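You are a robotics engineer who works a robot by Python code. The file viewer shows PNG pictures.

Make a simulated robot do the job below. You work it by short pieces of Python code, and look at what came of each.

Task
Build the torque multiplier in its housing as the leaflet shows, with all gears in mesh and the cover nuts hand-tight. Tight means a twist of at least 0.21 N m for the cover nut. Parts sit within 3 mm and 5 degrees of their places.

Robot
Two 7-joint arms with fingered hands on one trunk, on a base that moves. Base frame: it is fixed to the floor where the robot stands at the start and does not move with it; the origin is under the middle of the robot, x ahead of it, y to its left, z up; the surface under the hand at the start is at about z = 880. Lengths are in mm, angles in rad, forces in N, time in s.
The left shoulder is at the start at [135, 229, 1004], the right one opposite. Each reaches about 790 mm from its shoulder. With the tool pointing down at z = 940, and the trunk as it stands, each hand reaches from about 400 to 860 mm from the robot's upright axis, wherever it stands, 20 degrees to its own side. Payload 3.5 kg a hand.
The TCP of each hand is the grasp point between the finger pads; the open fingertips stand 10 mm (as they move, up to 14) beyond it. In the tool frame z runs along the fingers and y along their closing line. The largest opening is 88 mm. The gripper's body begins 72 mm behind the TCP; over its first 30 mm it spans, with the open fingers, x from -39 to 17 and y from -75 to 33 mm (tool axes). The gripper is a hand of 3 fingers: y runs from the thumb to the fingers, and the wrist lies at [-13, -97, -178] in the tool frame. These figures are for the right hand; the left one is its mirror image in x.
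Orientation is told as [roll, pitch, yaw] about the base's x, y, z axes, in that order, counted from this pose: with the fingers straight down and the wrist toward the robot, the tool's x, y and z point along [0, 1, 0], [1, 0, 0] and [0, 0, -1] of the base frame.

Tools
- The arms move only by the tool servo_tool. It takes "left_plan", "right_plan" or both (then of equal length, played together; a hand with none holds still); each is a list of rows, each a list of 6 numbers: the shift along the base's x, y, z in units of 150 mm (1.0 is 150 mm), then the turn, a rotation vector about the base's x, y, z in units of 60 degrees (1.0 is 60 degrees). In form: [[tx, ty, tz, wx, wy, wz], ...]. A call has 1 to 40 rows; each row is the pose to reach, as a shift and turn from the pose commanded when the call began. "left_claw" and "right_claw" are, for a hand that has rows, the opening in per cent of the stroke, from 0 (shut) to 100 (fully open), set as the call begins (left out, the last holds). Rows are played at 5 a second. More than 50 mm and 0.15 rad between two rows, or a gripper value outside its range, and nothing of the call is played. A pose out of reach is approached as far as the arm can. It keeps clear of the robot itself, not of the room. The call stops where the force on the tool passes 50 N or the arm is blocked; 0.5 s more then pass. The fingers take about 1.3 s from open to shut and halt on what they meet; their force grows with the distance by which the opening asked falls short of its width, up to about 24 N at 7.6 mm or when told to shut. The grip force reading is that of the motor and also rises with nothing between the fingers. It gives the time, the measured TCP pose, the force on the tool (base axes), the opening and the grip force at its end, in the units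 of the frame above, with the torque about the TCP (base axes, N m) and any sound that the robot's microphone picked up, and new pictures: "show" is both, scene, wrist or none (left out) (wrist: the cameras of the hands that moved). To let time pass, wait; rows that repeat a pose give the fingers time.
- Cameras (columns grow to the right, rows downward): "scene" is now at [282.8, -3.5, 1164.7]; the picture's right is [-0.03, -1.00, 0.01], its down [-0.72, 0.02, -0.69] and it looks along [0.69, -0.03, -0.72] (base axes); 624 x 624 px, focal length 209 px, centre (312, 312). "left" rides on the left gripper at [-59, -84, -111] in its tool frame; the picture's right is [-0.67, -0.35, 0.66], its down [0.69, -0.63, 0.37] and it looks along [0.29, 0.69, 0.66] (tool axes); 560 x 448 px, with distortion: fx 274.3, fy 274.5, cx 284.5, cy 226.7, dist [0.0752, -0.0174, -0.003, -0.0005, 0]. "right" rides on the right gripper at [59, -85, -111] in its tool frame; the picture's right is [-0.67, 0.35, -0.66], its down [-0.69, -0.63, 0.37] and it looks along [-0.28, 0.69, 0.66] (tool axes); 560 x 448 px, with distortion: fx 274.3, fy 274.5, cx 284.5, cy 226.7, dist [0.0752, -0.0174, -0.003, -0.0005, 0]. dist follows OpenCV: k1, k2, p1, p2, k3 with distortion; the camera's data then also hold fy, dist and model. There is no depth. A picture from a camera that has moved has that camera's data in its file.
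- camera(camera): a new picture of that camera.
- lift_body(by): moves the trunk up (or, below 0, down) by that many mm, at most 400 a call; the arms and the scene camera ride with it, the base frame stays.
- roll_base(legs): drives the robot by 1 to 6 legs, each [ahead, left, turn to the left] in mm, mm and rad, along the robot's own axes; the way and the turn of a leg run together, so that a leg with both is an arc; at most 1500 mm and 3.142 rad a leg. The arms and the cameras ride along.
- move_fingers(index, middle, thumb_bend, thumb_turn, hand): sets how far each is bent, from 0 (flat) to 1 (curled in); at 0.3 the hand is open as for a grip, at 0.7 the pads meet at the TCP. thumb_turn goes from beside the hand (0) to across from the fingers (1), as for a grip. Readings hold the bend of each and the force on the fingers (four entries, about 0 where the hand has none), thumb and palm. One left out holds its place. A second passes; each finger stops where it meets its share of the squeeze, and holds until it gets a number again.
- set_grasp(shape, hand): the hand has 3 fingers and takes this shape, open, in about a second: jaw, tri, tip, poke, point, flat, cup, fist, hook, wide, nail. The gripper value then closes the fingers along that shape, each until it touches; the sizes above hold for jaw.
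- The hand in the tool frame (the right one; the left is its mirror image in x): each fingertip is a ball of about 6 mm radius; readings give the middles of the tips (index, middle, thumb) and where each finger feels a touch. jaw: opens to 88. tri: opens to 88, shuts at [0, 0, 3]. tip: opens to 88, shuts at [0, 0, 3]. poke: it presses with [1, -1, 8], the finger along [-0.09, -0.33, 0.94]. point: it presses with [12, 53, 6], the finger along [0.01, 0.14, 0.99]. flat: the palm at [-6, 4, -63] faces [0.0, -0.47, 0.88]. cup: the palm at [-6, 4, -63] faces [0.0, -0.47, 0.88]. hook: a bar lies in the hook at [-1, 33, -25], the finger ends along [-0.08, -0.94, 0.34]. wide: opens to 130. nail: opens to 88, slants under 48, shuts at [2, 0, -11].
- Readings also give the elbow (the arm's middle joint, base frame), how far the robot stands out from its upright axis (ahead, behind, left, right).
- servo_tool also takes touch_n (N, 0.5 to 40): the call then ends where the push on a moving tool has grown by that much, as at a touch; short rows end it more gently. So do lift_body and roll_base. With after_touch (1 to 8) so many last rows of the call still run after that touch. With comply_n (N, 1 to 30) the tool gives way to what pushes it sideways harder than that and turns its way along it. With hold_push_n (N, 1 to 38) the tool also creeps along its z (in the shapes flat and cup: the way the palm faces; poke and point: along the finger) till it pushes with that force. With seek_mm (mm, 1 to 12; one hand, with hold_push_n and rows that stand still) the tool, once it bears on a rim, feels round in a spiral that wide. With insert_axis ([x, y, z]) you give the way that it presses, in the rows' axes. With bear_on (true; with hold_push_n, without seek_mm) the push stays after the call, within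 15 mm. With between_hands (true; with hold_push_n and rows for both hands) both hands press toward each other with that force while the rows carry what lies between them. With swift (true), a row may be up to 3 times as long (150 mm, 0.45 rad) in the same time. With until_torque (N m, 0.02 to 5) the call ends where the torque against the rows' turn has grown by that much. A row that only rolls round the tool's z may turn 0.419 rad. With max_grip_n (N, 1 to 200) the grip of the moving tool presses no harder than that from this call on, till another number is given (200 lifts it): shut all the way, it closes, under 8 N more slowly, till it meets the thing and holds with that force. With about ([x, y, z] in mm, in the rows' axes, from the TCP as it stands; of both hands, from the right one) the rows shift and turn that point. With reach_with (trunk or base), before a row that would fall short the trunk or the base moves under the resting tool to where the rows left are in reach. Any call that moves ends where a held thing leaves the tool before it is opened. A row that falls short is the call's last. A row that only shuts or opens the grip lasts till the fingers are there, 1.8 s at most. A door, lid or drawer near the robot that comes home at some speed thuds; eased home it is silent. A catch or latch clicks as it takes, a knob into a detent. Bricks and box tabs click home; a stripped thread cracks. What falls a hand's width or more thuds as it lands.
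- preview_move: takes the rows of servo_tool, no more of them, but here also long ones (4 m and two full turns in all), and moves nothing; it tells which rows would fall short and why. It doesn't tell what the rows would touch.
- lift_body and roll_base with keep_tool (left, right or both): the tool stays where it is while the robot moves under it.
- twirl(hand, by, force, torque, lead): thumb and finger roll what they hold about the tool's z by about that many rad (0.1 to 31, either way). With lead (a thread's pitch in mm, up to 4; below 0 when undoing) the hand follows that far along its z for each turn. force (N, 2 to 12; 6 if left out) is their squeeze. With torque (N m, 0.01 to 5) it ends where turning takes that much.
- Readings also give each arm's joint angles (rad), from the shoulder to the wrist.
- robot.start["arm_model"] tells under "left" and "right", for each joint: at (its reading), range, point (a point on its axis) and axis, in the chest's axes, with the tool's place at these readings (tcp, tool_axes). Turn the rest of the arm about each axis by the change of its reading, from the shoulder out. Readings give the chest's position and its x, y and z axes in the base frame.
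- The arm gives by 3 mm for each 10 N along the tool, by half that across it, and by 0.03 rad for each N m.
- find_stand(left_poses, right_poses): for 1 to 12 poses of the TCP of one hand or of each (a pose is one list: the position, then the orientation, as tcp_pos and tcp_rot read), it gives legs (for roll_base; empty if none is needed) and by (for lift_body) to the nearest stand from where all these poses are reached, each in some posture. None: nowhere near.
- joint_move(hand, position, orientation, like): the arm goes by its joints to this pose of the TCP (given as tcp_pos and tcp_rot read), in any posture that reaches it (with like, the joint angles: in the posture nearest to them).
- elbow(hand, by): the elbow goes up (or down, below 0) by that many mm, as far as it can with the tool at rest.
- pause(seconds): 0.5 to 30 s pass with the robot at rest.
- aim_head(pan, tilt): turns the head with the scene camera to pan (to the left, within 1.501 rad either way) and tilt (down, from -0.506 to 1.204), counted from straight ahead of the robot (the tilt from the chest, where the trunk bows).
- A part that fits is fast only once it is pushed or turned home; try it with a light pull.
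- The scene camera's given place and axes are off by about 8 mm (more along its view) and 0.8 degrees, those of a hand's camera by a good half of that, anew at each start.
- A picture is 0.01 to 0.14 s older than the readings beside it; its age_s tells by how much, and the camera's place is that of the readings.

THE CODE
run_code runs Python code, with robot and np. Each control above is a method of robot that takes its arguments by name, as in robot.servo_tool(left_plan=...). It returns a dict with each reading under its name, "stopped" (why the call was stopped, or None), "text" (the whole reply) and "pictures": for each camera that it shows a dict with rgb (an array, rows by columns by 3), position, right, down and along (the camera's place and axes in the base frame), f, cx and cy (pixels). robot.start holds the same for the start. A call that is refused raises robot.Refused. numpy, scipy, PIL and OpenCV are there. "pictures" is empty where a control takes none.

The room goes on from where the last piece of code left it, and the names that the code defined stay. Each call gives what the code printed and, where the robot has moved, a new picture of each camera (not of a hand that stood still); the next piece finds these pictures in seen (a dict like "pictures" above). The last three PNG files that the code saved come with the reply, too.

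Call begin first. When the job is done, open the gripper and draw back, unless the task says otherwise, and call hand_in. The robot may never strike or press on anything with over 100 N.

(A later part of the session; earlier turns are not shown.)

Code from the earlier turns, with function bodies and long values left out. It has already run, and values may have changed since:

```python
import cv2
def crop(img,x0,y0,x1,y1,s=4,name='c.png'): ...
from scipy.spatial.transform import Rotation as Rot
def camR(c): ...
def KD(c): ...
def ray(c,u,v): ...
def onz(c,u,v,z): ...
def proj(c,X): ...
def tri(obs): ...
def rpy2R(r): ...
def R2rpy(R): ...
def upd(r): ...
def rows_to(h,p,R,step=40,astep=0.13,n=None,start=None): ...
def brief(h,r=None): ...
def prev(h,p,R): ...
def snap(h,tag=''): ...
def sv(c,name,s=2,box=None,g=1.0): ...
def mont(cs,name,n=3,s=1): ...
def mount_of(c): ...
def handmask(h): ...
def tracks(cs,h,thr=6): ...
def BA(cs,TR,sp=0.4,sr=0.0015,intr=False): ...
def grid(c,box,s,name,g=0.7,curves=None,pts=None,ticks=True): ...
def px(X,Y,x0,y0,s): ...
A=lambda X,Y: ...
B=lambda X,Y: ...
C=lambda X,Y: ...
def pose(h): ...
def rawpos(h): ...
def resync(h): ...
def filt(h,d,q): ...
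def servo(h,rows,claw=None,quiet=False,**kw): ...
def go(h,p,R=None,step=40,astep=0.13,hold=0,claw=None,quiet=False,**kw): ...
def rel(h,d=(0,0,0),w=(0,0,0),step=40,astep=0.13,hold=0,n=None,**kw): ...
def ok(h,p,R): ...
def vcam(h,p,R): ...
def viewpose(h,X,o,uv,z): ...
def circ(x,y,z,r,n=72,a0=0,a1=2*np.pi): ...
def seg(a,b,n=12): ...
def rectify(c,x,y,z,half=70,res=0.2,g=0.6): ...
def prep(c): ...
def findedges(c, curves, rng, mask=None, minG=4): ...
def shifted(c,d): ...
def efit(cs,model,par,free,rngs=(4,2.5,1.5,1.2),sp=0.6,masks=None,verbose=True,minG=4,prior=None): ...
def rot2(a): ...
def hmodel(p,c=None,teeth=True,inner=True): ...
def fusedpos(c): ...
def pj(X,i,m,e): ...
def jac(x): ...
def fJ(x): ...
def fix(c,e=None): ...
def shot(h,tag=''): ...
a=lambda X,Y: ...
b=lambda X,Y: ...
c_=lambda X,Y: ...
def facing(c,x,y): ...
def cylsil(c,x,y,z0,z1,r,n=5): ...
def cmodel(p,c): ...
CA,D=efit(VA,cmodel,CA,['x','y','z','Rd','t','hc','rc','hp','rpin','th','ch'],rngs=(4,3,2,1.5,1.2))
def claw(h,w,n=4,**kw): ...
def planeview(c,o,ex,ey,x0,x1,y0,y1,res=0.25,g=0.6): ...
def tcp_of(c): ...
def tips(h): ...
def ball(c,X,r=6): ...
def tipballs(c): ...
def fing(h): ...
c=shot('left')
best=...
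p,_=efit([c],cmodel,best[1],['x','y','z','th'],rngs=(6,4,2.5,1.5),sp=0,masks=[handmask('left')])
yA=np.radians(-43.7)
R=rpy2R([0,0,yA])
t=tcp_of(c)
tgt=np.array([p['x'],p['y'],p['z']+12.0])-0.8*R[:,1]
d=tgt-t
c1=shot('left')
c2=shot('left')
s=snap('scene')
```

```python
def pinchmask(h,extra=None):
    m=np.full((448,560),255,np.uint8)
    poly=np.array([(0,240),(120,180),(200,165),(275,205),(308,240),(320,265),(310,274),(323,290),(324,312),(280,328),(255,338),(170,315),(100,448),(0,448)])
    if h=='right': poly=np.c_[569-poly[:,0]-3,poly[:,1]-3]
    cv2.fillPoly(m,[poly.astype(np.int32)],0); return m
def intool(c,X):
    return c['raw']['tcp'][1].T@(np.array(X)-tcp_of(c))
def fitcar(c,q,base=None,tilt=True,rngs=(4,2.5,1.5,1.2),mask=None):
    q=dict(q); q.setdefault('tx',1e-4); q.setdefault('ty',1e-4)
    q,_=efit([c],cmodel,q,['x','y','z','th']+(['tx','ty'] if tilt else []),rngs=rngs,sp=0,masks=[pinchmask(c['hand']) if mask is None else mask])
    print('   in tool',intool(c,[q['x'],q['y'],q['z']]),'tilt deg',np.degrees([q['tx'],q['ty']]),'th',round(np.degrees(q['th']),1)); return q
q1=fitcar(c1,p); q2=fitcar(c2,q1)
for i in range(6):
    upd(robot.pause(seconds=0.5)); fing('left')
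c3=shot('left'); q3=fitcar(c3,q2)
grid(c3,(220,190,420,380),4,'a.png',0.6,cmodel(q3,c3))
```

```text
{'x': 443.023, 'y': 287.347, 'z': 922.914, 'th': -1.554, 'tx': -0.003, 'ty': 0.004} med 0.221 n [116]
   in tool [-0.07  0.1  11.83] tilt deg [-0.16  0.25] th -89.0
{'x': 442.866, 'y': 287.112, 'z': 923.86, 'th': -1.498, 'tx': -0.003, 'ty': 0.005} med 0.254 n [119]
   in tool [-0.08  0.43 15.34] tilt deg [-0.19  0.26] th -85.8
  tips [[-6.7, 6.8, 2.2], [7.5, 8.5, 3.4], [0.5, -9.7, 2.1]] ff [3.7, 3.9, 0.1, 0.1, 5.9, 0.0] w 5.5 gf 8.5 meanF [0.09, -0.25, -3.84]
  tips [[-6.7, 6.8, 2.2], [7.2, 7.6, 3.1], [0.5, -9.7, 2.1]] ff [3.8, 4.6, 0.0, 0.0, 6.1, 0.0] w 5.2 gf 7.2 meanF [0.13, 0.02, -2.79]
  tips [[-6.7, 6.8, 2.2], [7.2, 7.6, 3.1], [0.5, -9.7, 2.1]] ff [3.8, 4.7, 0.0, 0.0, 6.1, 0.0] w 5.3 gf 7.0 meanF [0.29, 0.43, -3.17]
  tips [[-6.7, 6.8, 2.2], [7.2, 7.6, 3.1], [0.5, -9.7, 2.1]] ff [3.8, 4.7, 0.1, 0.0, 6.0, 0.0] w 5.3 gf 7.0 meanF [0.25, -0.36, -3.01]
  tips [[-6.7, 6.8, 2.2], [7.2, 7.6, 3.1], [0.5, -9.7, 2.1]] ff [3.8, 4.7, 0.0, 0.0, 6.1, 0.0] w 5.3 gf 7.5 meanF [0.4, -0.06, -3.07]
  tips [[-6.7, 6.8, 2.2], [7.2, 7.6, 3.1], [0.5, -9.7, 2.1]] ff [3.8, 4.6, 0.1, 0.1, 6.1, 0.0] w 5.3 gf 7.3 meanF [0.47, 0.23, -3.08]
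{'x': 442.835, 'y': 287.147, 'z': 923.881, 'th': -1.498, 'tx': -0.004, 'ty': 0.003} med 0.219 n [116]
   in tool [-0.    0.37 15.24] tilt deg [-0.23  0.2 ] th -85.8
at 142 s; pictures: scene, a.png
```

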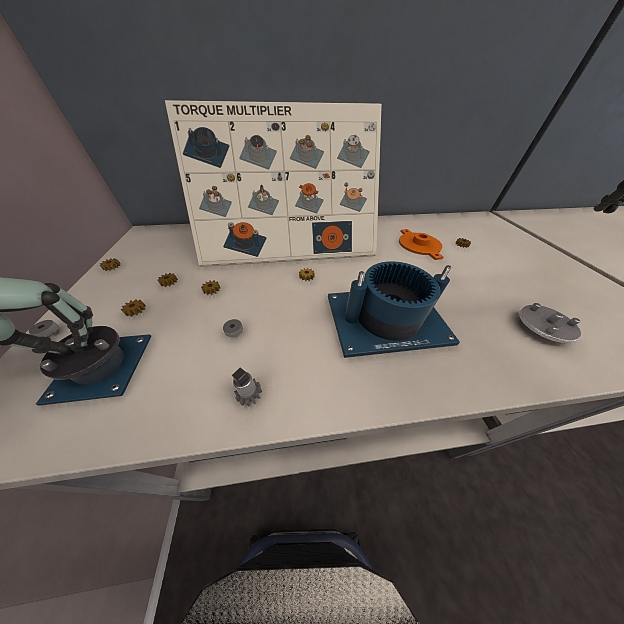

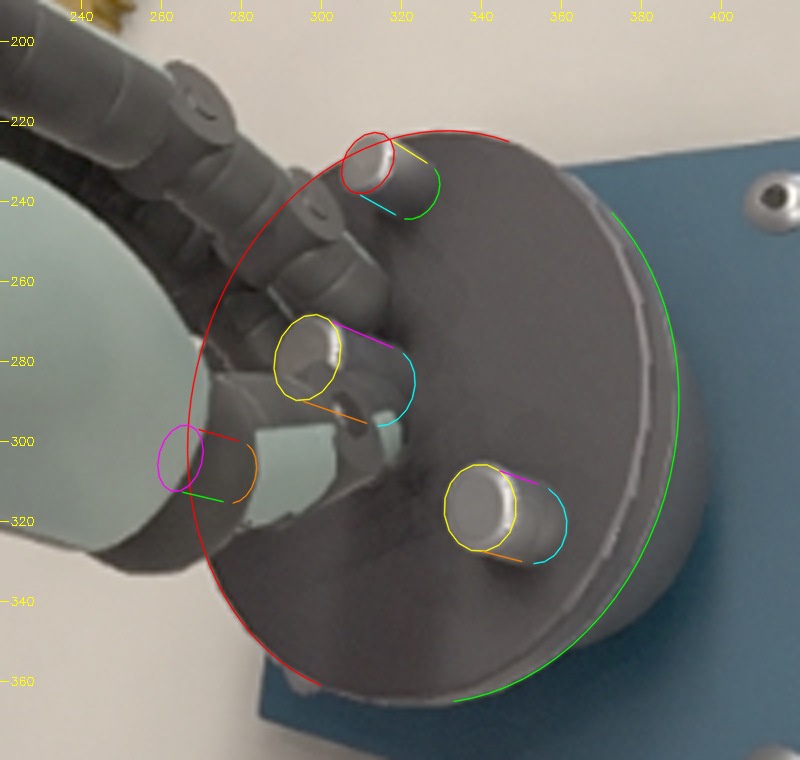

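```python
claw('left',24,6); rel('left',[0,0,28],step=10,quiet=True)
upd(robot.set_grasp(shape='tip',hand='left')); claw('left',24,8); fing('left')
c=shot('left'); p=fitcar(c,q3,tilt=False,rngs=(5,3,2,1.5),mask=handmask('left'))
R=pose('left')[1]; d=np.array([p['x'],p['y'],p['z']+10.8])-tcp_of(c); print(d)
rel('left',[d[0],d[1],0],hold=1); rel('left',[0,0,d[2]],step=8,touch_n=4,hold=1)
c0=shot('left'); q0=fitcar(c0,p); fing('left')
b0=tipballs(c0)
r=claw('left',0,10,max_grip_n=16); brief('left'); fing('left')
for i in range(2):
    upd(robot.pause(seconds=1.0)); fing('left')
c1=shot('left'); q1=fitcar(c1,q0)
mont([grid(c0,(220,190,420,380),4,None,0.6,b0),grid(c1,(220,190,420,380),4,None,0.6,tipballs(c1))],'m.png',2)
```

```text
tips [[-0.5, 17.1, 2.5], [6.1, -2.9, -40.0], [0.1, -18.6, 2.7]] ff [0.0, 0.1, 0.0, 0.1, 0.0, 0.0] w 26.3 gf 0.1 meanF [0.01, 0.04, 0.08]
{'x': 443.365, 'y': 287.121, 'z': 923.399, 'th': -1.499} med 0.211 n [158]
   in tool [ 0.54 -0.15 44.85] tilt deg [-0.23  0.2 ] th -85.9
[  0.49   0.47 -34.04]
left t 150.4 pos [442.7, 287.6, 968.1] rot [0.003, -0.004, -0.765] F [0.2, -1.2, -0.3] M [0.03, -0.01, 0.01] w 26.3 gf 0.1 stop None
left t 152.1 pos [442.6, 287.3, 933.8] rot [0.003, -0.004, -0.765] F [0.2, -0.2, 0.4] M [0.03, 0.02, -0.05] w 26.3 gf 1.5 stop None
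{'x': 443.736, 'y': 287.309, 'z': 924.199, 'th': -1.494, 'tx': 0.001, 'ty': 0.006} med 0.235 n [106]
   in tool [ 0.15  0.31 10.4 ] tilt deg [0.06 0.37] th -85.6
  tips [[-0.5, 17.1, 2.5], [6.1, -2.9, -40.0], [0.1, -18.6, 2.7]] ff [0.2, 0.0, 0.1, 0.1, 0.2, 0.0] w 26.3 gf 1.5 meanF [0.01, 0.04, 0.08]
left t 153.1 pos [442.5, 286.9, 934.1] rot [0.003, -0.004, -0.765] F [-0.8, -1.2, 1.6] M [-0.01, 0.0, 0.01] w 16.4 gf 10.6 stop stopped in row 3 (left hand): the held thing left the tool; the commanded pose is now the measured one
left t 153.1 pos [442.5, 286.9, 934.1] rot [0.003, -0.004, -0.765] F [-0.8, -1.2, 1.6] M [-0.01, 0.0, 0.01] w 16.4 gf 10.6 stop stopped in row 3 (left hand): the held thing left the tool; the commanded pose is now the measured one
  tips [[-0.7, 10.1, 1.8], [6.2, -2.9, -46.0], [-0.6, -9.8, 0.4]] ff [6.3, 0.0, 0.0, 0.0, 5.7, 0.0] w 16.4 gf 10.6 meanF [-0.06, -0.17, 0.48]
  tips [[-1.2, 9.0, 2.5], [7.2, -1.8, -49.5], [-1.0, -8.9, 0.8]] ff [12.9, 0.0, 0.0, 0.0, 12.5, 0.1] w 11.8 gf 16.4 meanF [-0.48, -0.97, 1.46]
  tips [[-1.7, 8.7, 1.8], [7.2, -1.8, -49.5], [-1.0, -8.9, 0.8]] ff [12.5, 0.1, 0.0, 0.0, 12.4, 0.0] w 11.2 gf 15.7 meanF [-1.08, -1.2, 1.33]
{'x': 444.082, 'y': 288.035, 'z': 923.887, 'th': -1.494, 'tx': -0.006, 'ty': 0.003} med 0.232 n [107]
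   in tool [ 1.46  0.45 11.16] tilt deg [-0.36  0.16] th -85.6
at 155 s; pictures: scene, left, m.png
```

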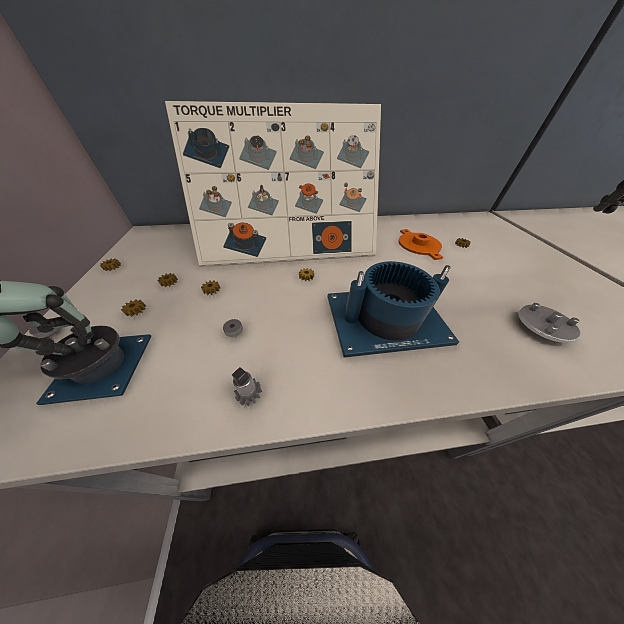

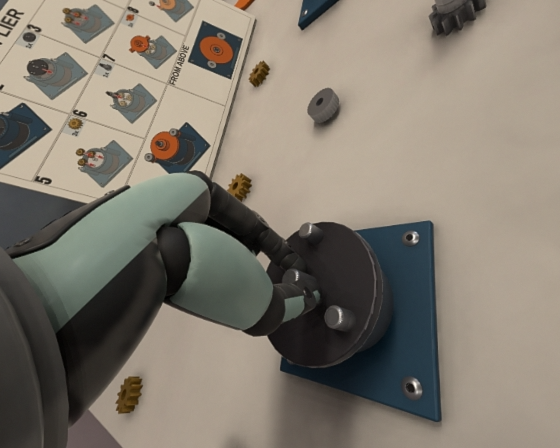

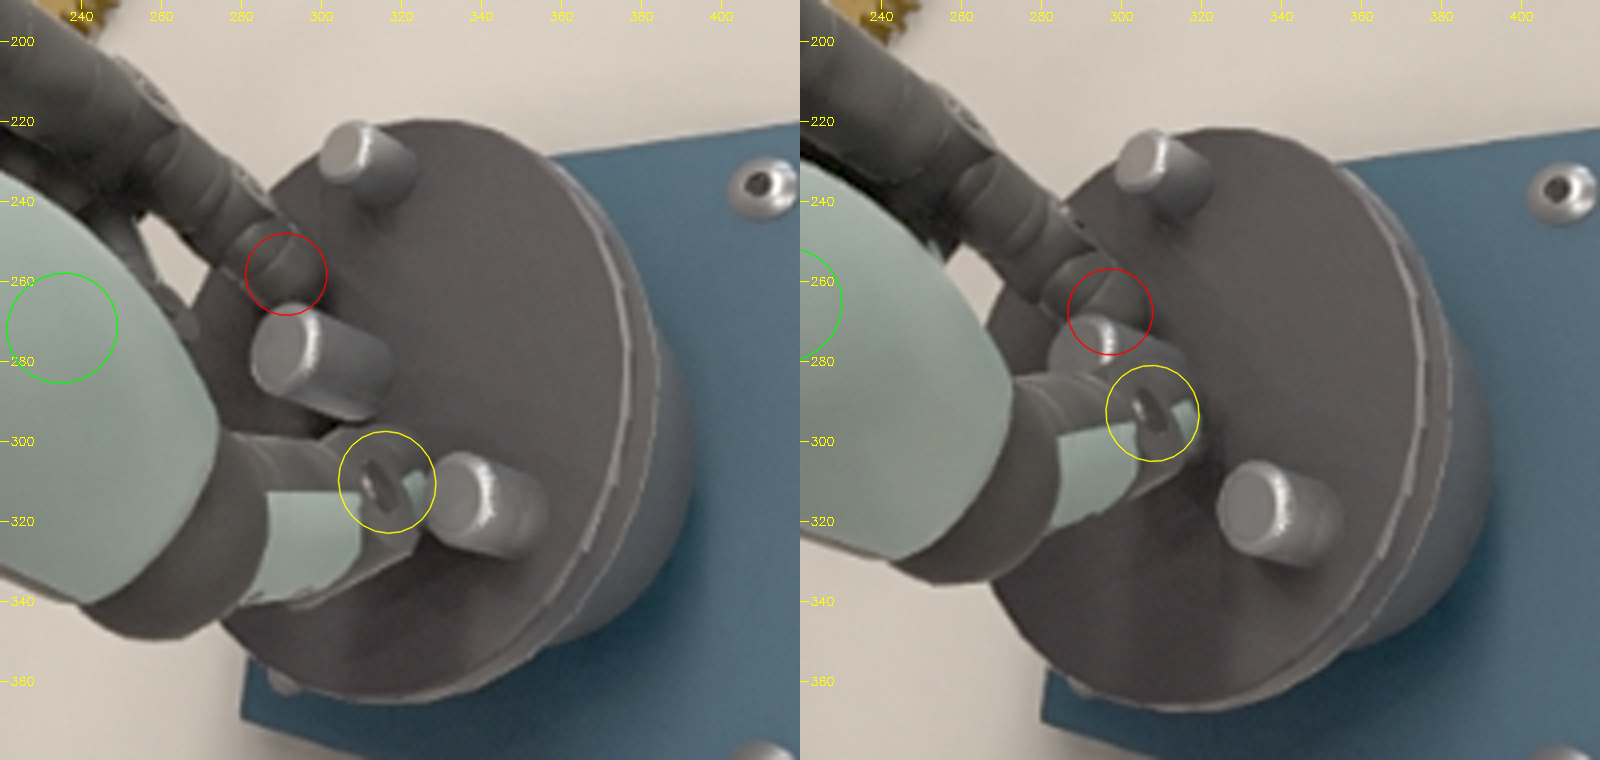

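```python
q=q1
for i in range(3):
    upd(robot.pause(seconds=1.5)); fing('left'); c1=shot('left'); q=fitcar(c1,q)
grid(c1,(220,190,420,380),4,'a.png',0.6,tipballs(c1))
```

```text
tips [[-1.7, 8.7, 1.8], [7.2, -1.8, -49.5], [-1.0, -8.9, 0.8]] ff [12.6, 0.0, 0.0, 0.0, 12.5, 0.0] w 11.2 gf 15.8 meanF [-1.04, -0.82, 1.26]
{'x': 444.077, 'y': 288.017, 'z': 923.88, 'th': -1.492, 'tx': -0.005, 'ty': 0.003} med 0.22 n [108]
   in tool [ 1.44  0.46 11.17] tilt deg [-0.29  0.2 ] th -85.5
  tips [[-1.7, 8.7, 1.8], [7.2, -1.8, -49.5], [-1.0, -8.9, 0.8]] ff [12.3, 0.0, 0.1, 0.0, 12.5, 0.0] w 11.2 gf 16.3 meanF [-1.23, -0.9, 1.68]
{'x': 444.081, 'y': 288.04, 'z': 923.905, 'th': -1.495, 'tx': -0.007, 'ty': 0.002} med 0.243 n [106]
   in tool [ 1.46  0.44 11.14] tilt deg [-0.38  0.14] th -85.7
  tips [[-1.7, 8.7, 1.8], [7.2, -1.8, -49.5], [-1.0, -8.9, 0.8]] ff [12.3, 0.0, 0.0, 0.0, 12.4, 0.1] w 11.2 gf 16.1 meanF [-1.28, -1.07, 1.7]
{'x': 444.088, 'y': 288.042, 'z': 923.901, 'th': -1.496, 'tx': -0.007, 'ty': 0.003} med 0.23 n [107]
   in tool [ 1.47  0.45 11.14] tilt deg [-0.39  0.15] th -85.7
at 160 s; pictures: scene, a.png
```

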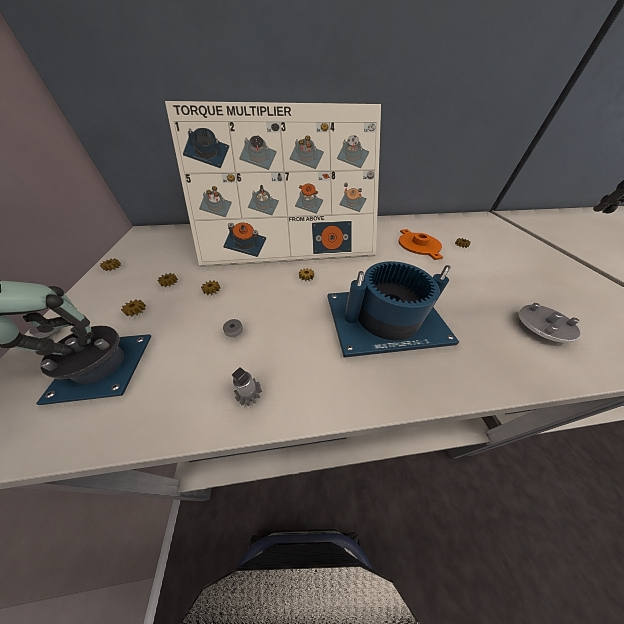

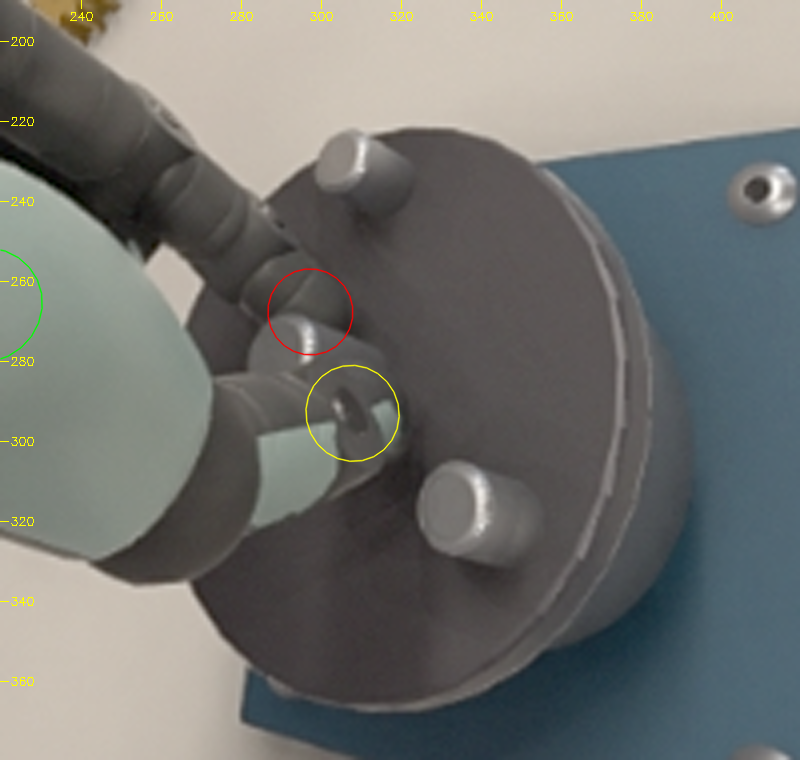

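```python
claw('left',21,6); rel('left',[0,0,30],step=10,quiet=True)
upd(robot.set_grasp(shape='tri',hand='left')); claw('left',23,8); fing('left')
c=shot('left'); p=fitcar(c,q,tilt=False,rngs=(5,3,2,1.5),mask=handmask('left'))
R=pose('left')[1]; d=np.array([p['x'],p['y'],p['z']+10.8])-tcp_of(c)-0.3*R[:,1]; print(d)
rel('left',[d[0],d[1],0],hold=1,quiet=True); rel('left',[0,0,d[2]],step=8,touch_n=4,hold=1)
r=claw('left',1.2,10,max_grip_n=12); brief('left'); fing('left')
for i in range(3):
    upd(robot.pause(seconds=1.0)); fing('left')
c1=shot('left'); q1=fitcar(c1,p)
r=rel('left',[0,0,5],n=5,hold=4); fing('left'); q=q1
for i in range(4):
    upd(robot.pause(seconds=1.5)); fing('left'); c2=shot('left'); q=fitcar(c2,q)
mont([grid(k,(220,190,420,380),4,None,0.6) for k in(c1,c2)],'m.png',2)
```

```text
tips [[-6.9, 16.2, 3.6], [7.1, 17.2, 3.5], [-0.2, -17.8, 1.7]] ff [0.0, 0.1, 0.0, 0.0, 0.0, 0.0] w 22.9 gf 0.1 meanF [0.01, 0.04, -0.03]
{'x': 444.074, 'y': 287.306, 'z': 923.491, 'th': -1.499} med 0.233 n [150]
   in tool [ 0.68  0.53 40.56] tilt deg [-0.39  0.15] th -85.9
[  0.84   0.31 -29.76]
left t 169.1 pos [442.8, 286.7, 934.4] rot [0.003, -0.004, -0.765] F [-0.1, -0.7, 0.8] M [0.03, -0.01, -0.01] w 22.9 gf 0.0 stop None
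left t 172.0 pos [442.6, 286.5, 934.6] rot [0.003, -0.004, -0.765] F [0.7, -0.5, -0.1] M [0.01, -0.04, -0.01] w 4.4 gf 8.0 stop None
  tips [[-8.4, 5.8, 3.0], [7.8, 8.4, 4.2], [-0.2, -9.2, 1.5]] ff [3.5, 6.7, 0.0, 0.0, 7.8, 0.0] w 4.4 gf 8.0 meanF [0.08, -0.3, 0.65]
  tips [[-8.4, 5.8, 3.0], [7.7, 7.2, 4.6], [-0.2, -9.2, 1.5]] ff [3.6, 8.2, 0.1, 0.1, 8.2, 0.1] w 4.3 gf 8.5 meanF [0.55, -0.18, 0.47]
  tips [[-8.4, 5.8, 3.0], [7.7, 7.2, 4.6], [-0.2, -9.2, 1.5]] ff [3.2, 7.5, 0.0, 0.0, 8.2, 0.0] w 4.4 gf 8.3 meanF [0.6, -0.04, 0.58]
  tips [[-7.9, 7.4, 3.1], [6.4, 8.1, 3.0], [-0.7, -10.2, 2.3]] ff [4.9, 11.3, 0.0, 0.0, 9.6, 0.0] w 4.3 gf 10.5 meanF [0.13, -0.1, 0.1]
{'x': 442.988, 'y': 286.607, 'z': 923.217, 'th': -1.495, 'tx': -0.003, 'ty': 0.004} med 0.207 n [112]
   in tool [-0.49 -0.11 10.7 ] tilt deg [-0.15  0.25] th -85.7
left t 177.0 pos [443.5, 288.7, 937.7] rot [0.003, -0.004, -0.765] F [-0.4, 0.3, -4.2] M [0.02, 0.02, -0.02] w 3.2 gf 11.7 stop None
  tips [[-7.4, 7.4, 2.8], [7.3, 7.2, 3.0], [-0.5, -8.7, 3.0]] ff [6.4, 11.3, 0.1, 0.1, 10.7, 0.0] w 3.2 gf 11.7 meanF [-0.29, -0.03, -4.04]
  tips [[-7.4, 7.4, 2.8], [7.3, 7.2, 3.0], [-0.2, -9.5, 2.3]] ff [6.0, 12.1, 0.0, 0.0, 11.1, 0.0] w 3.2 gf 11.5 meanF [-0.02, -0.02, -4.17]
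{'x': 443.304, 'y': 287.266, 'z': 926.236, 'th': -1.454, 'tx': -0.046, 'ty': -0.141} med 0.293 n [81]
   in tool [-0.99 -0.04 12.19] tilt deg [-2.66 -8.06] th -83.3
  tips [[-7.4, 7.4, 2.8], [7.3, 7.2, 3.0], [-0.2, -9.5, 2.3]] ff [6.0, 12.1, 0.1, 0.0, 11.2, 0.0] w 3.2 gf 12.0 meanF [-0.21, 0.1, -4.29]
{'x': 443.53, 'y': 287.33, 'z': 926.393, 'th': -1.451, 'tx': -0.055, 'ty': -0.149} med 0.329 n [83]
   in tool [-0.83  0.04 12.04] tilt deg [-3.15 -8.55] th -83.1
  tips [[-6.7, 6.9, 4.6], [5.3, 6.9, 2.9], [1.8, -9.7, 1.9]] ff [4.2, 11.0, 0.0, 0.0, 11.0, 0.0] w 2.2 gf 11.8 meanF [0.1, -0.19, -4.38]
{'x': 442.237, 'y': 288.145, 'z': 927.077, 'th': -1.452, 'tx': 0.013, 'ty': 0.072} med 0.176 n [71]
   in tool [-1.1  -1.41 11.35] tilt deg [0.73 4.12] th -83.2
  tips [[-6.7, 8.1, 4.1], [5.3, 6.9, 2.9], [0.1, -10.4, 1.9]] ff [4.6, 9.1, 0.1, 0.1, 11.3, 0.1] w 2.5 gf 12.8 meanF [-0.04, 0.03, -4.12]
{'x': 441.896, 'y': 287.176, 'z': 926.882, 'th': -1.457, 'tx': 0.05, 'ty': 0.071} med 0.186 n [78]
   in tool [-2.03 -0.99 11.54] tilt deg [2.87 4.08] th -83.5
at 183 s; pictures: scene, left, m.png
```

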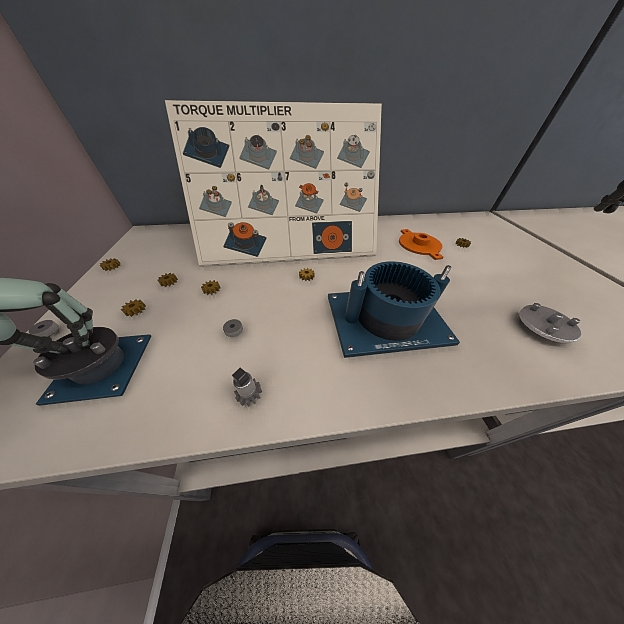

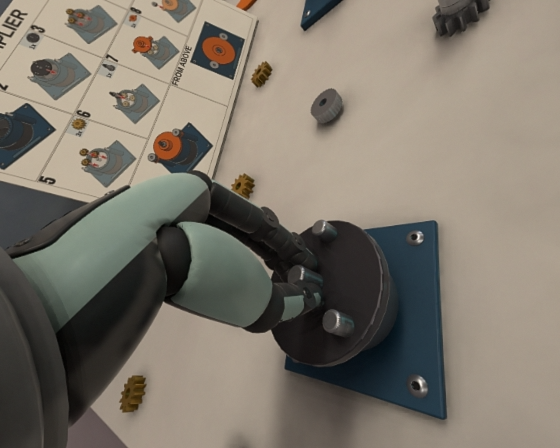

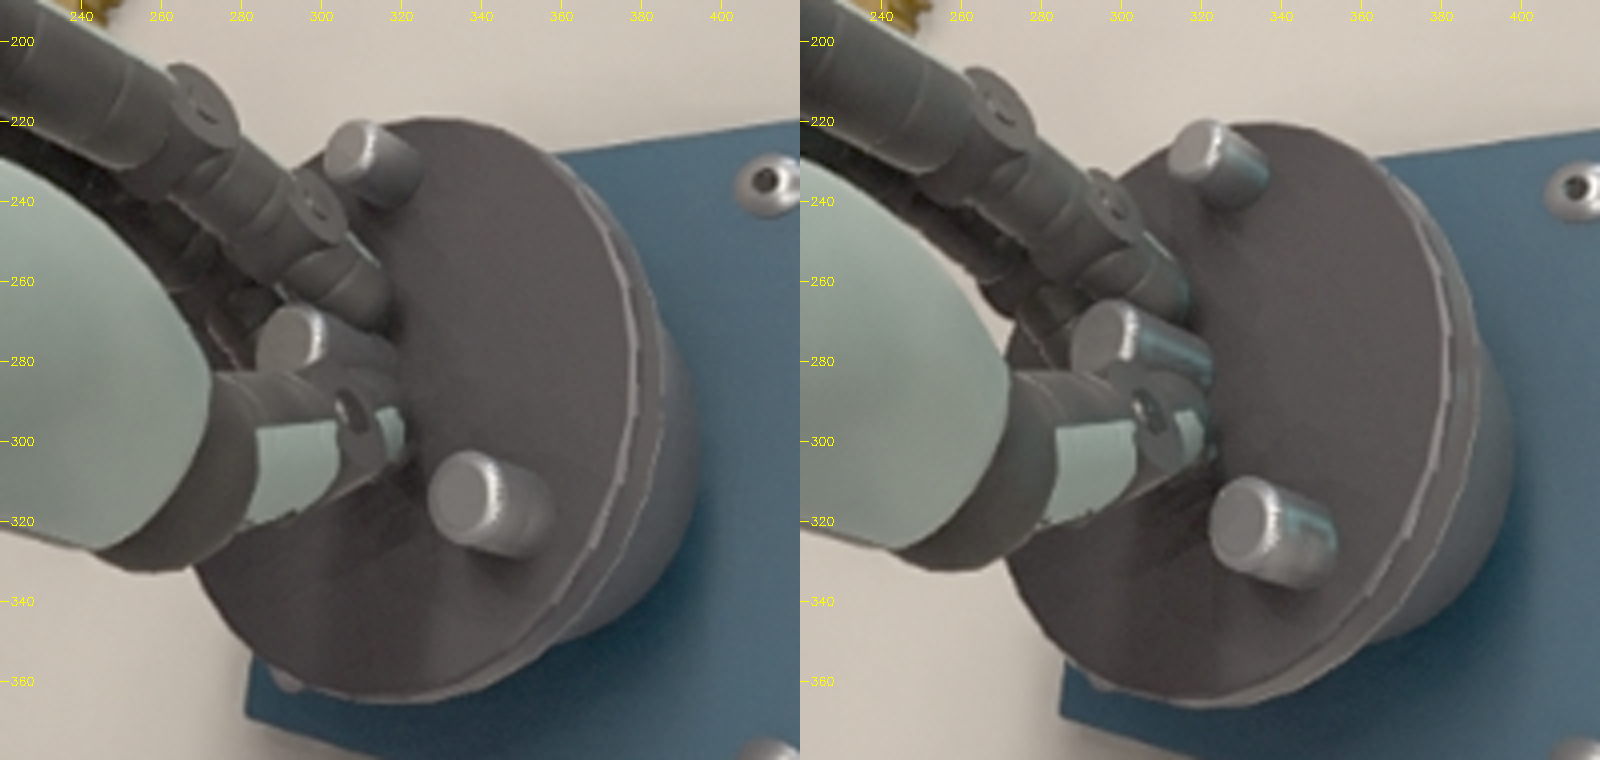

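```python
def score(c,cu,mask,rng=1.5):
    E=findedges(c,cu,rng,mask)
    if len(E)==0: return 0
    q=proj(c,np.vstack(cu)[E[:,0].astype(int)]); r=((q-E[:,1:3])*E[:,3:5]).sum(1)
    return (E[:,5]*np.exp(-0.5*(r/0.6)**2)).sum()
def fitcar2(c,q,dths=(-0.2,0,0.2),tilt=True,mask=None,rngs=(6,4,2.5,1.5,1.2)):
    mask=pinchmask(c['hand']) if mask is None else mask; best=None
    for d in dths:
        k=dict(q,th=q['th']+d); k.setdefault('tx',1e-4); k.setdefault('ty',1e-4)
        k,_=efit([c],cmodel,k,['x','y','z','th']+(['tx','ty'] if tilt else []),rngs=rngs,sp=0,masks=[mask],verbose=False)
        s=score(c,cmodel(k,c),mask)
        if best is None or s>best[0]: best=(s,k)
    k=best[1]; print('   sc',round(best[0]),'pos',np.round([k['x'],k['y'],k['z']],2),'tool',intool(c,[k['x'],k['y'],k['z']]),'tilt',np.degrees([k['tx'],k['ty']]),'th',round(np.degrees(k['th']),1)); return k
q=fitcar2(c2,dict(q1,z=927)); ims=[grid(c2,(220,190,420,380),4,None,0.6,cmodel(q,c2))]
for i in range(3):
    upd(robot.pause(seconds=2)); fing('left'); c2=shot('left'); q=fitcar2(c2,q); ims.append(grid(c2,(220,190,420,380),4,None,0.6,cmodel(q,c2)))
mont(ims,'m.png',2)
```

```text
sc 83 pos [442.11 287.17 926.62] tool [-1.89 -0.83 11.8 ] tilt [2.6  3.27] th -95.4
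  tips [[-8.0, 9.6, 3.8], [5.3, 6.9, 2.9], [-1.9, -9.0, 1.9]] ff [4.7, 8.8, 0.1, 0.0, 11.9, 0.0] w 4.4 gf 12.4 meanF [0.04, 0.26, -3.96]
   sc 81 pos [441.7  286.03 926.76] tool [-3.   -0.34 11.67] tilt [2.05 4.62] th -86.5
  tips [[-8.3, 7.2, 4.3], [4.6, 5.1, 3.1], [-2.0, -10.2, 2.2]] ff [4.6, 9.3, 0.0, 0.1, 11.7, 0.0] w 4.7 gf 12.2 meanF [0.04, -0.01, -3.91]
   sc 86 pos [441.46 286.43 926.84] tool [-2.83 -0.83 11.64] tilt [2.6  4.61] th -87.2
  tips [[-8.2, 9.8, 4.5], [8.7, 0.9, 0.1], [1.8, -6.1, 0.4]] ff [8.6, 4.4, 0.0, 0.0, 8.8, 0.1] w 3.0 gf 11.8 meanF [-0.06, 0.26, -3.29]
   sc 77 pos [444.22 285.62 926.38] tool [-1.43  1.97 12.32] tilt [4.18 2.7 ] th -104.8
at 189 s; pictures: scene, m.png
```

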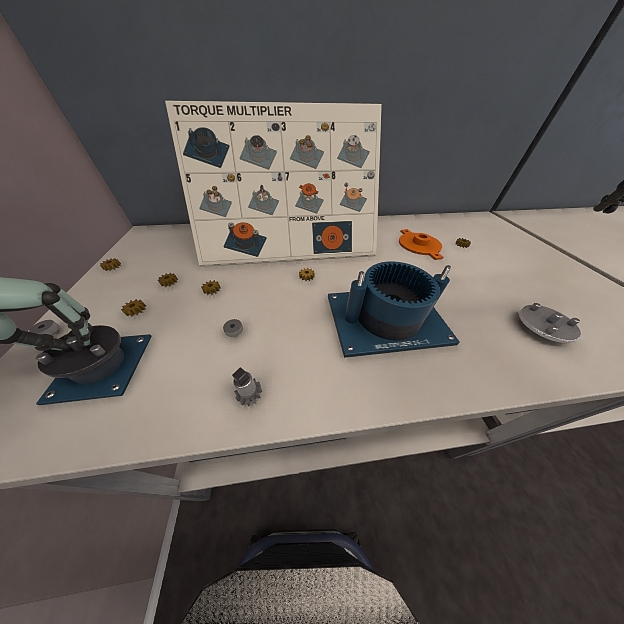

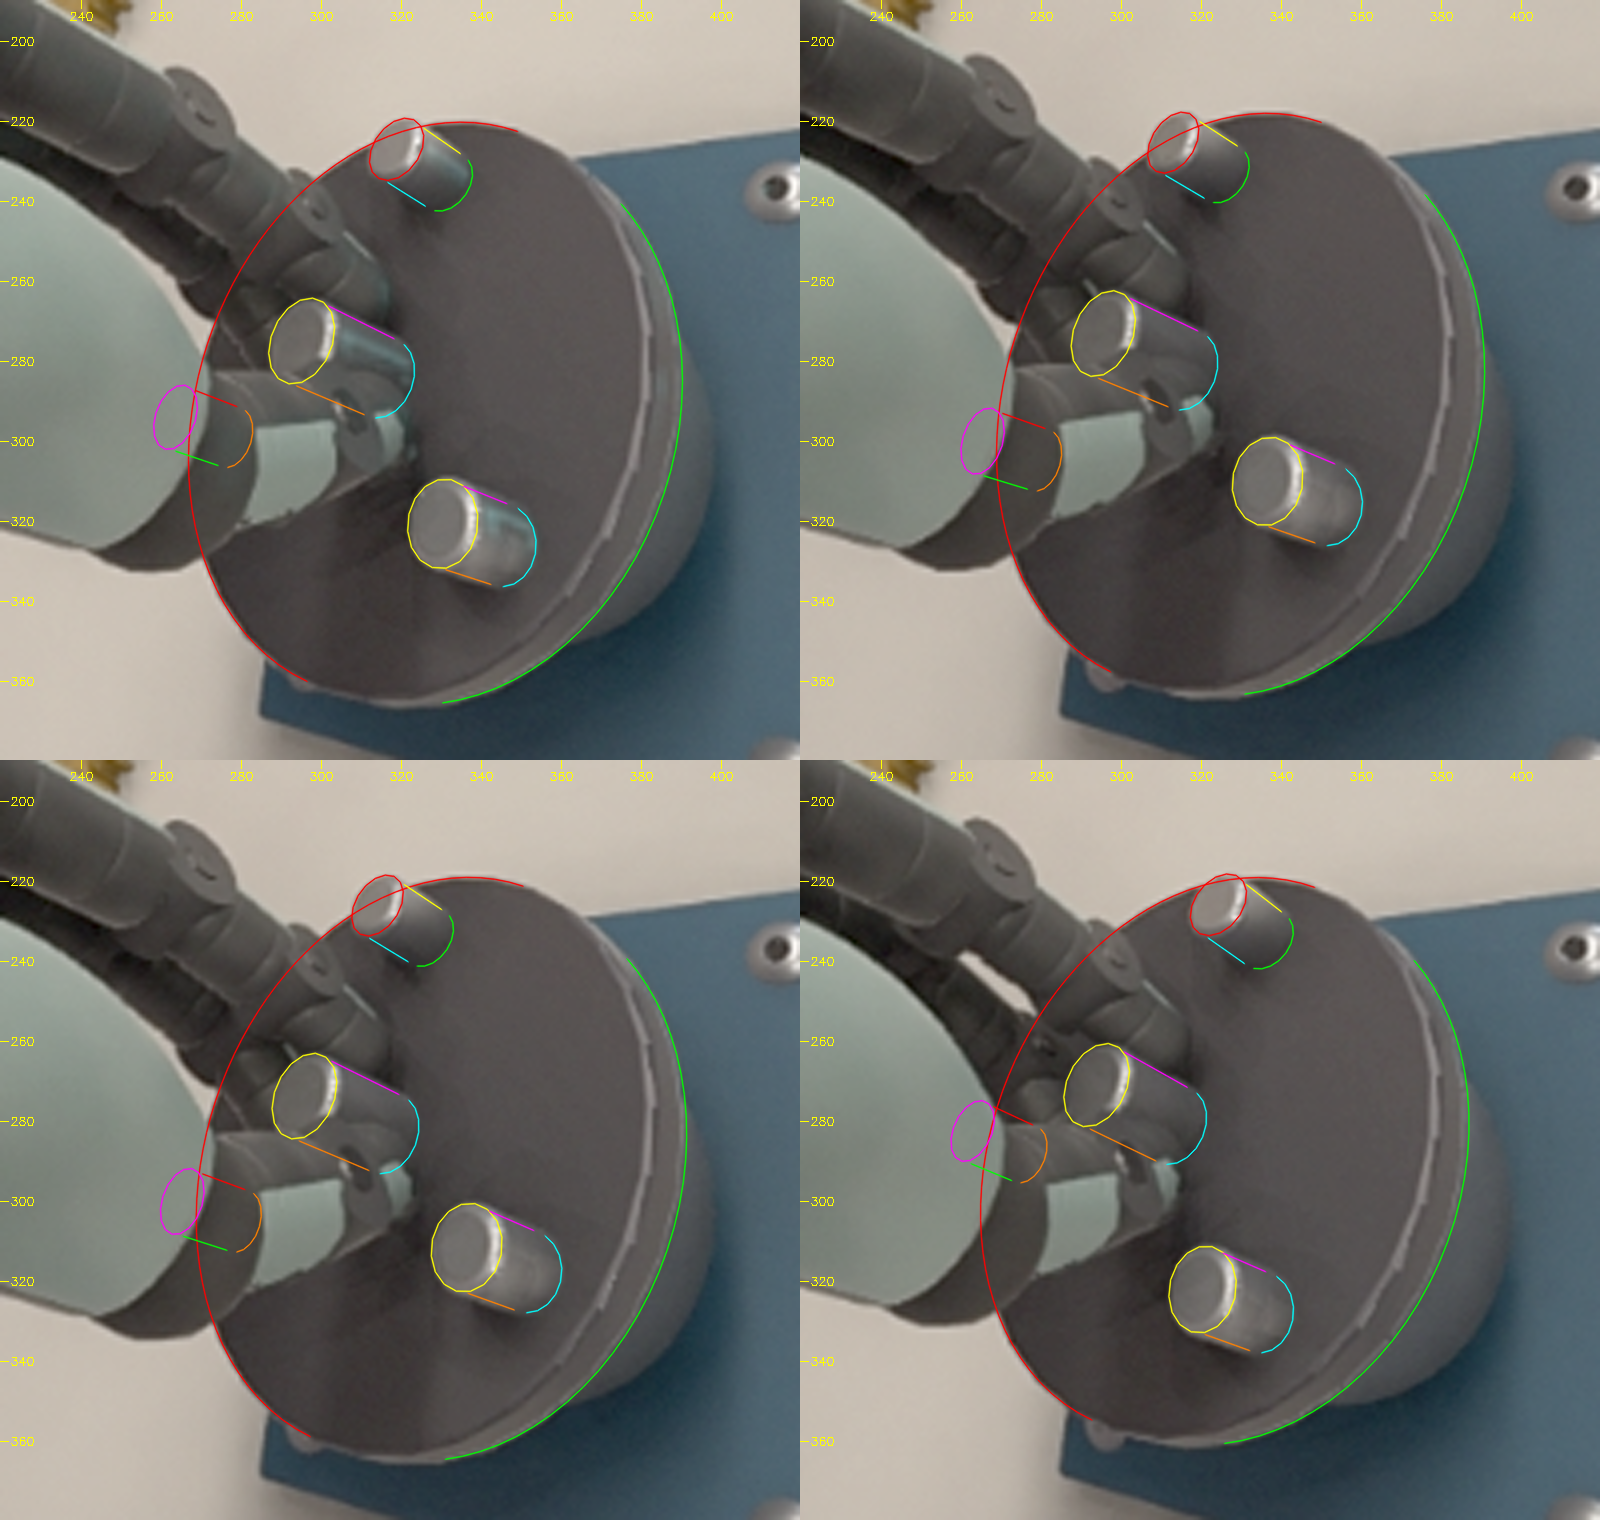

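```python
rel('left',[0,0,-3.5],n=2); fing('left'); claw('left',21,6); rel('left',[0,0,30],step=10,quiet=True)
upd(robot.set_grasp(shape='tip',hand='left')); claw('left',21,8); fing('left')
c=shot('left'); p=fitcar2(c,dict(q,z=923.5,tx=1e-4,ty=1e-4),dths=(-0.4,-0.2,0,0.2),tilt=False,mask=handmask('left'))
grid(c,(240,190,440,380),5,'a.png',0.6,cmodel(p,c)+tipballs(c))
```

```text
left t 189.9 pos [443.4, 288.7, 935.4] rot [0.003, -0.006, -0.765] F [-3.6, 3.0, -0.2] M [-0.03, -0.02, 0.01] w 3.0 gf 11.6 stop None
  tips [[-8.2, 8.3, 4.1], [7.7, 0.1, 1.6], [1.5, -7.4, 2.5]] ff [9.6, 5.2, 0.0, 0.0, 10.9, 0.1] w 3.0 gf 11.6 meanF [-0.06, 0.26, -3.29]
  tips [[0.0, 16.2, 2.6], [6.7, -2.9, -39.4], [0.0, -17.1, 2.1]] ff [0.0, 0.0, 0.1, 0.1, 0.1, 0.0] w 21.9 gf 0.2 meanF [0.07, 0.04, -0.11]
   sc 115 pos [443.62 286.21 923.51] tool [-0.88  0.85 42.05] tilt [0.01 0.01] th -104.7
at 198 s; pictures: scene, left, a.png
```

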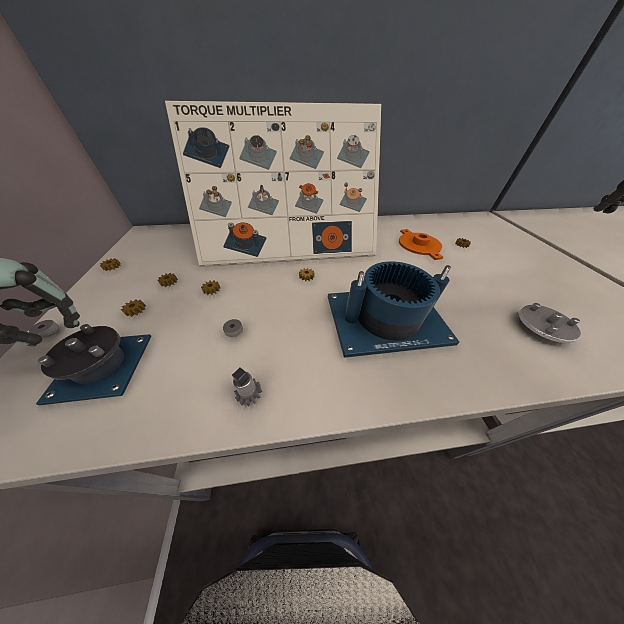

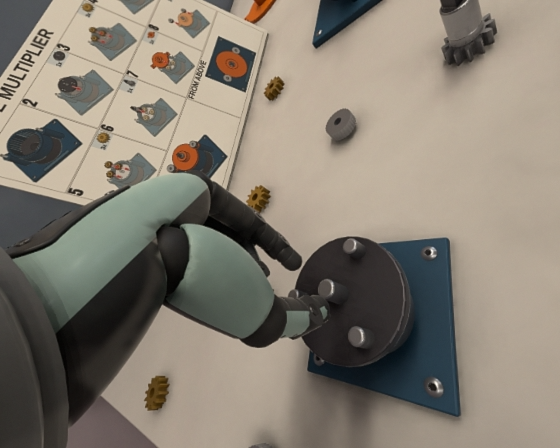

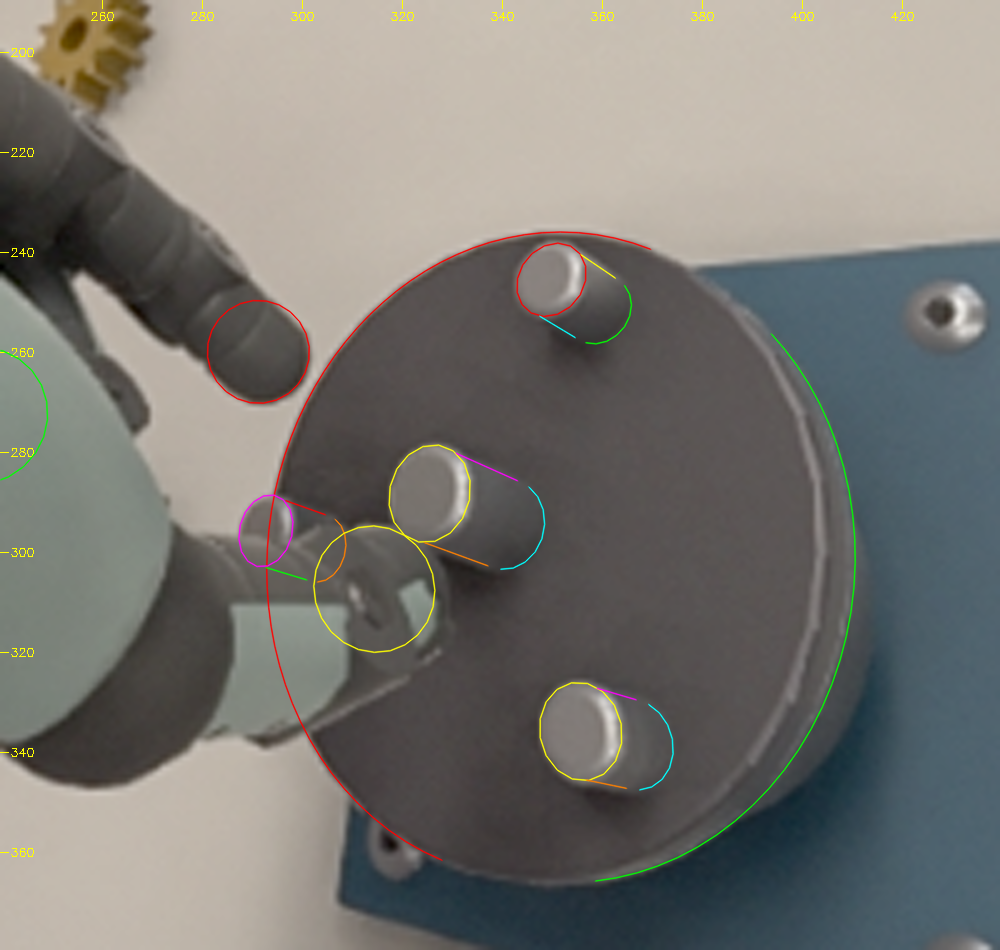

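```python
def turn_to(h,yaw,d=(0,0,0),**kw):
    return rel(h,d,Rot.from_matrix(rpy2R([0,0,yaw])@pose(h)[1].T).as_rotvec(),**kw)
turn_to('left',np.radians(-20),hold=2)
c=shot('left'); p=fitcar2(c,p,dths=(0,),tilt=False,mask=handmask('left'))
R=pose('left')[1]; d=np.array([p['x'],p['y'],p['z']+10.8])-tcp_of(c)+0.7*R[:,0]+0.3*R[:,1]; print(d)
rel('left',[d[0],d[1],0],hold=1,quiet=True); rel('left',[0,0,d[2]],step=8,touch_n=4,hold=2)
c0=shot('left'); q0=fitcar2(c0,p,dths=(0,)); fing('left')
r=claw('left',0,10,max_grip_n=14); brief('left'); fing('left')
upd(robot.pause(seconds=1.5)); fing('left')
c1=shot('left'); q=fitcar2(c1,q0,dths=(0,))
r=rel('left',[0,0,5],n=5,hold=4); fing('left')
for i in range(4):
    upd(robot.pause(seconds=2)); fing('left'); c2=shot('left'); q=fitcar2(c2,q)
mont([grid(c1,(220,190,420,380),4,None,0.6),grid(c2,(220,190,420,380),4,None,0.6,cmodel(q,c2))],'m.png',2)
```

```text
left t 198.8 pos [444.8, 286.7, 966.4] rot [-0.001, 0.001, -0.347] F [0.2, -0.1, 0.9] M [0.0, 0.04, 0.04] w 21.9 gf 0.1 stop None
   sc 117 pos [443.1  285.73 924.16] tool [-1.87 -0.39 42.76] tilt [0.01 0.01] th -104.3
[ -0.53  -1.09 -31.96]
left t 201.1 pos [444.6, 286.4, 933.9] rot [-0.002, 0.001, -0.35] F [0.9, 0.0, 1.2] M [0.01, 0.0, 0.02] w 22.3 gf 0.1 stop None
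   sc 79 pos [443.66 286.78 923.7 ] tool [-0.01 -0.09 10.48] tilt [-0.09  0.31] th -104.5
  tips [[0.0, 16.2, 2.6], [6.7, -2.9, -39.4], [0.0, -17.1, 2.1]] ff [1.8, 0.0, 0.1, 0.0, 0.0, 0.0] w 22.3 gf 0.1 meanF [-0.1, -0.31, 1.5]
left t 204.3 pos [445.0, 286.4, 934.1] rot [-0.002, -0.001, -0.35] F [1.6, 0.2, 2.4] M [-0.03, -0.03, 0.03] w 6.5 gf 13.9 stop None
  tips [[-1.3, 9.1, 3.5], [7.4, -2.6, -49.2], [-0.6, -9.9, 2.6]] ff [16.0, 0.0, 0.0, 0.1, 12.4, 0.1] w 6.5 gf 13.9 meanF [1.21, 0.13, 2.14]
  tips [[-1.3, 9.1, 3.5], [7.4, -2.6, -49.2], [-0.6, -9.9, 2.6]] ff [15.9, 0.0, 0.1, 0.0, 12.5, 0.0] w 6.5 gf 14.1 meanF [1.33, 0.32, 2.3]
   sc 87 pos [443.47 286.96 923.56] tool [ 0.02 -0.86 10.81] tilt [0.24 0.4 ] th -104.1
left t 207.7 pos [443.5, 287.3, 937.2] rot [-0.002, 0.001, -0.35] F [1.0, 0.0, -5.2] M [0.0, 0.0, 0.0] w 6.0 gf 13.9 stop None
  tips [[-1.3, 9.1, 3.5], [7.4, -2.6, -49.2], [-0.6, -9.9, 2.6]] ff [12.4, 0.1, 0.0, 0.1, 12.3, 0.0] w 6.0 gf 13.9 meanF [-0.28, 0.2, -4.12]
  tips [[-1.3, 9.1, 3.5], [7.4, -2.6, -49.2], [-0.6, -9.9, 2.6]] ff [12.4, 0.0, 0.0, 0.0, 12.2, 0.1] w 6.0 gf 14.0 meanF [-0.04, 0.05, -4.17]
   sc 83 pos [442.7  287.56 926.44] tool [-0.04 -1.14 11.42] tilt [-0.05  1.57] th -104.9
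  tips [[-1.3, 9.1, 3.5], [7.4, -2.6, -49.2], [-0.6, -9.9, 2.6]] ff [12.4, 0.1, 0.0, 0.0, 12.3, 0.1] w 6.0 gf 13.3 meanF [0.03, 0.02, -4.03]
   sc 83 pos [442.69 287.59 926.44] tool [-0.02 -1.16 11.42] tilt [-0.16  1.56] th -105.0
  tips [[-1.3, 9.1, 3.5], [7.4, -2.6, -49.2], [-0.6, -9.9, 2.6]] ff [12.4, 0.0, 0.1, 0.0, 12.4, 0.0] w 6.0 gf 14.2 meanF [0.03, 0.07, -4.01]
   sc 82 pos [442.67 287.55 926.44] tool [-0.06 -1.16 11.42] tilt [-0.07  1.6 ] th -104.9
  tips [[-1.3, 9.1, 3.5], [7.4, -2.6, -49.2], [-0.6, -9.9, 2.6]] ff [12.4, 0.0, 0.0, 0.0, 12.3, 0.1] w 6.0 gf 13.9 meanF [-0.06, 0.11, -4.13]
   sc 83 pos [442.68 287.59 926.43] tool [-0.02 -1.17 11.43] tilt [-0.18  1.57] th -105.0
at 216 s; pictures: scene, left, m.png
```

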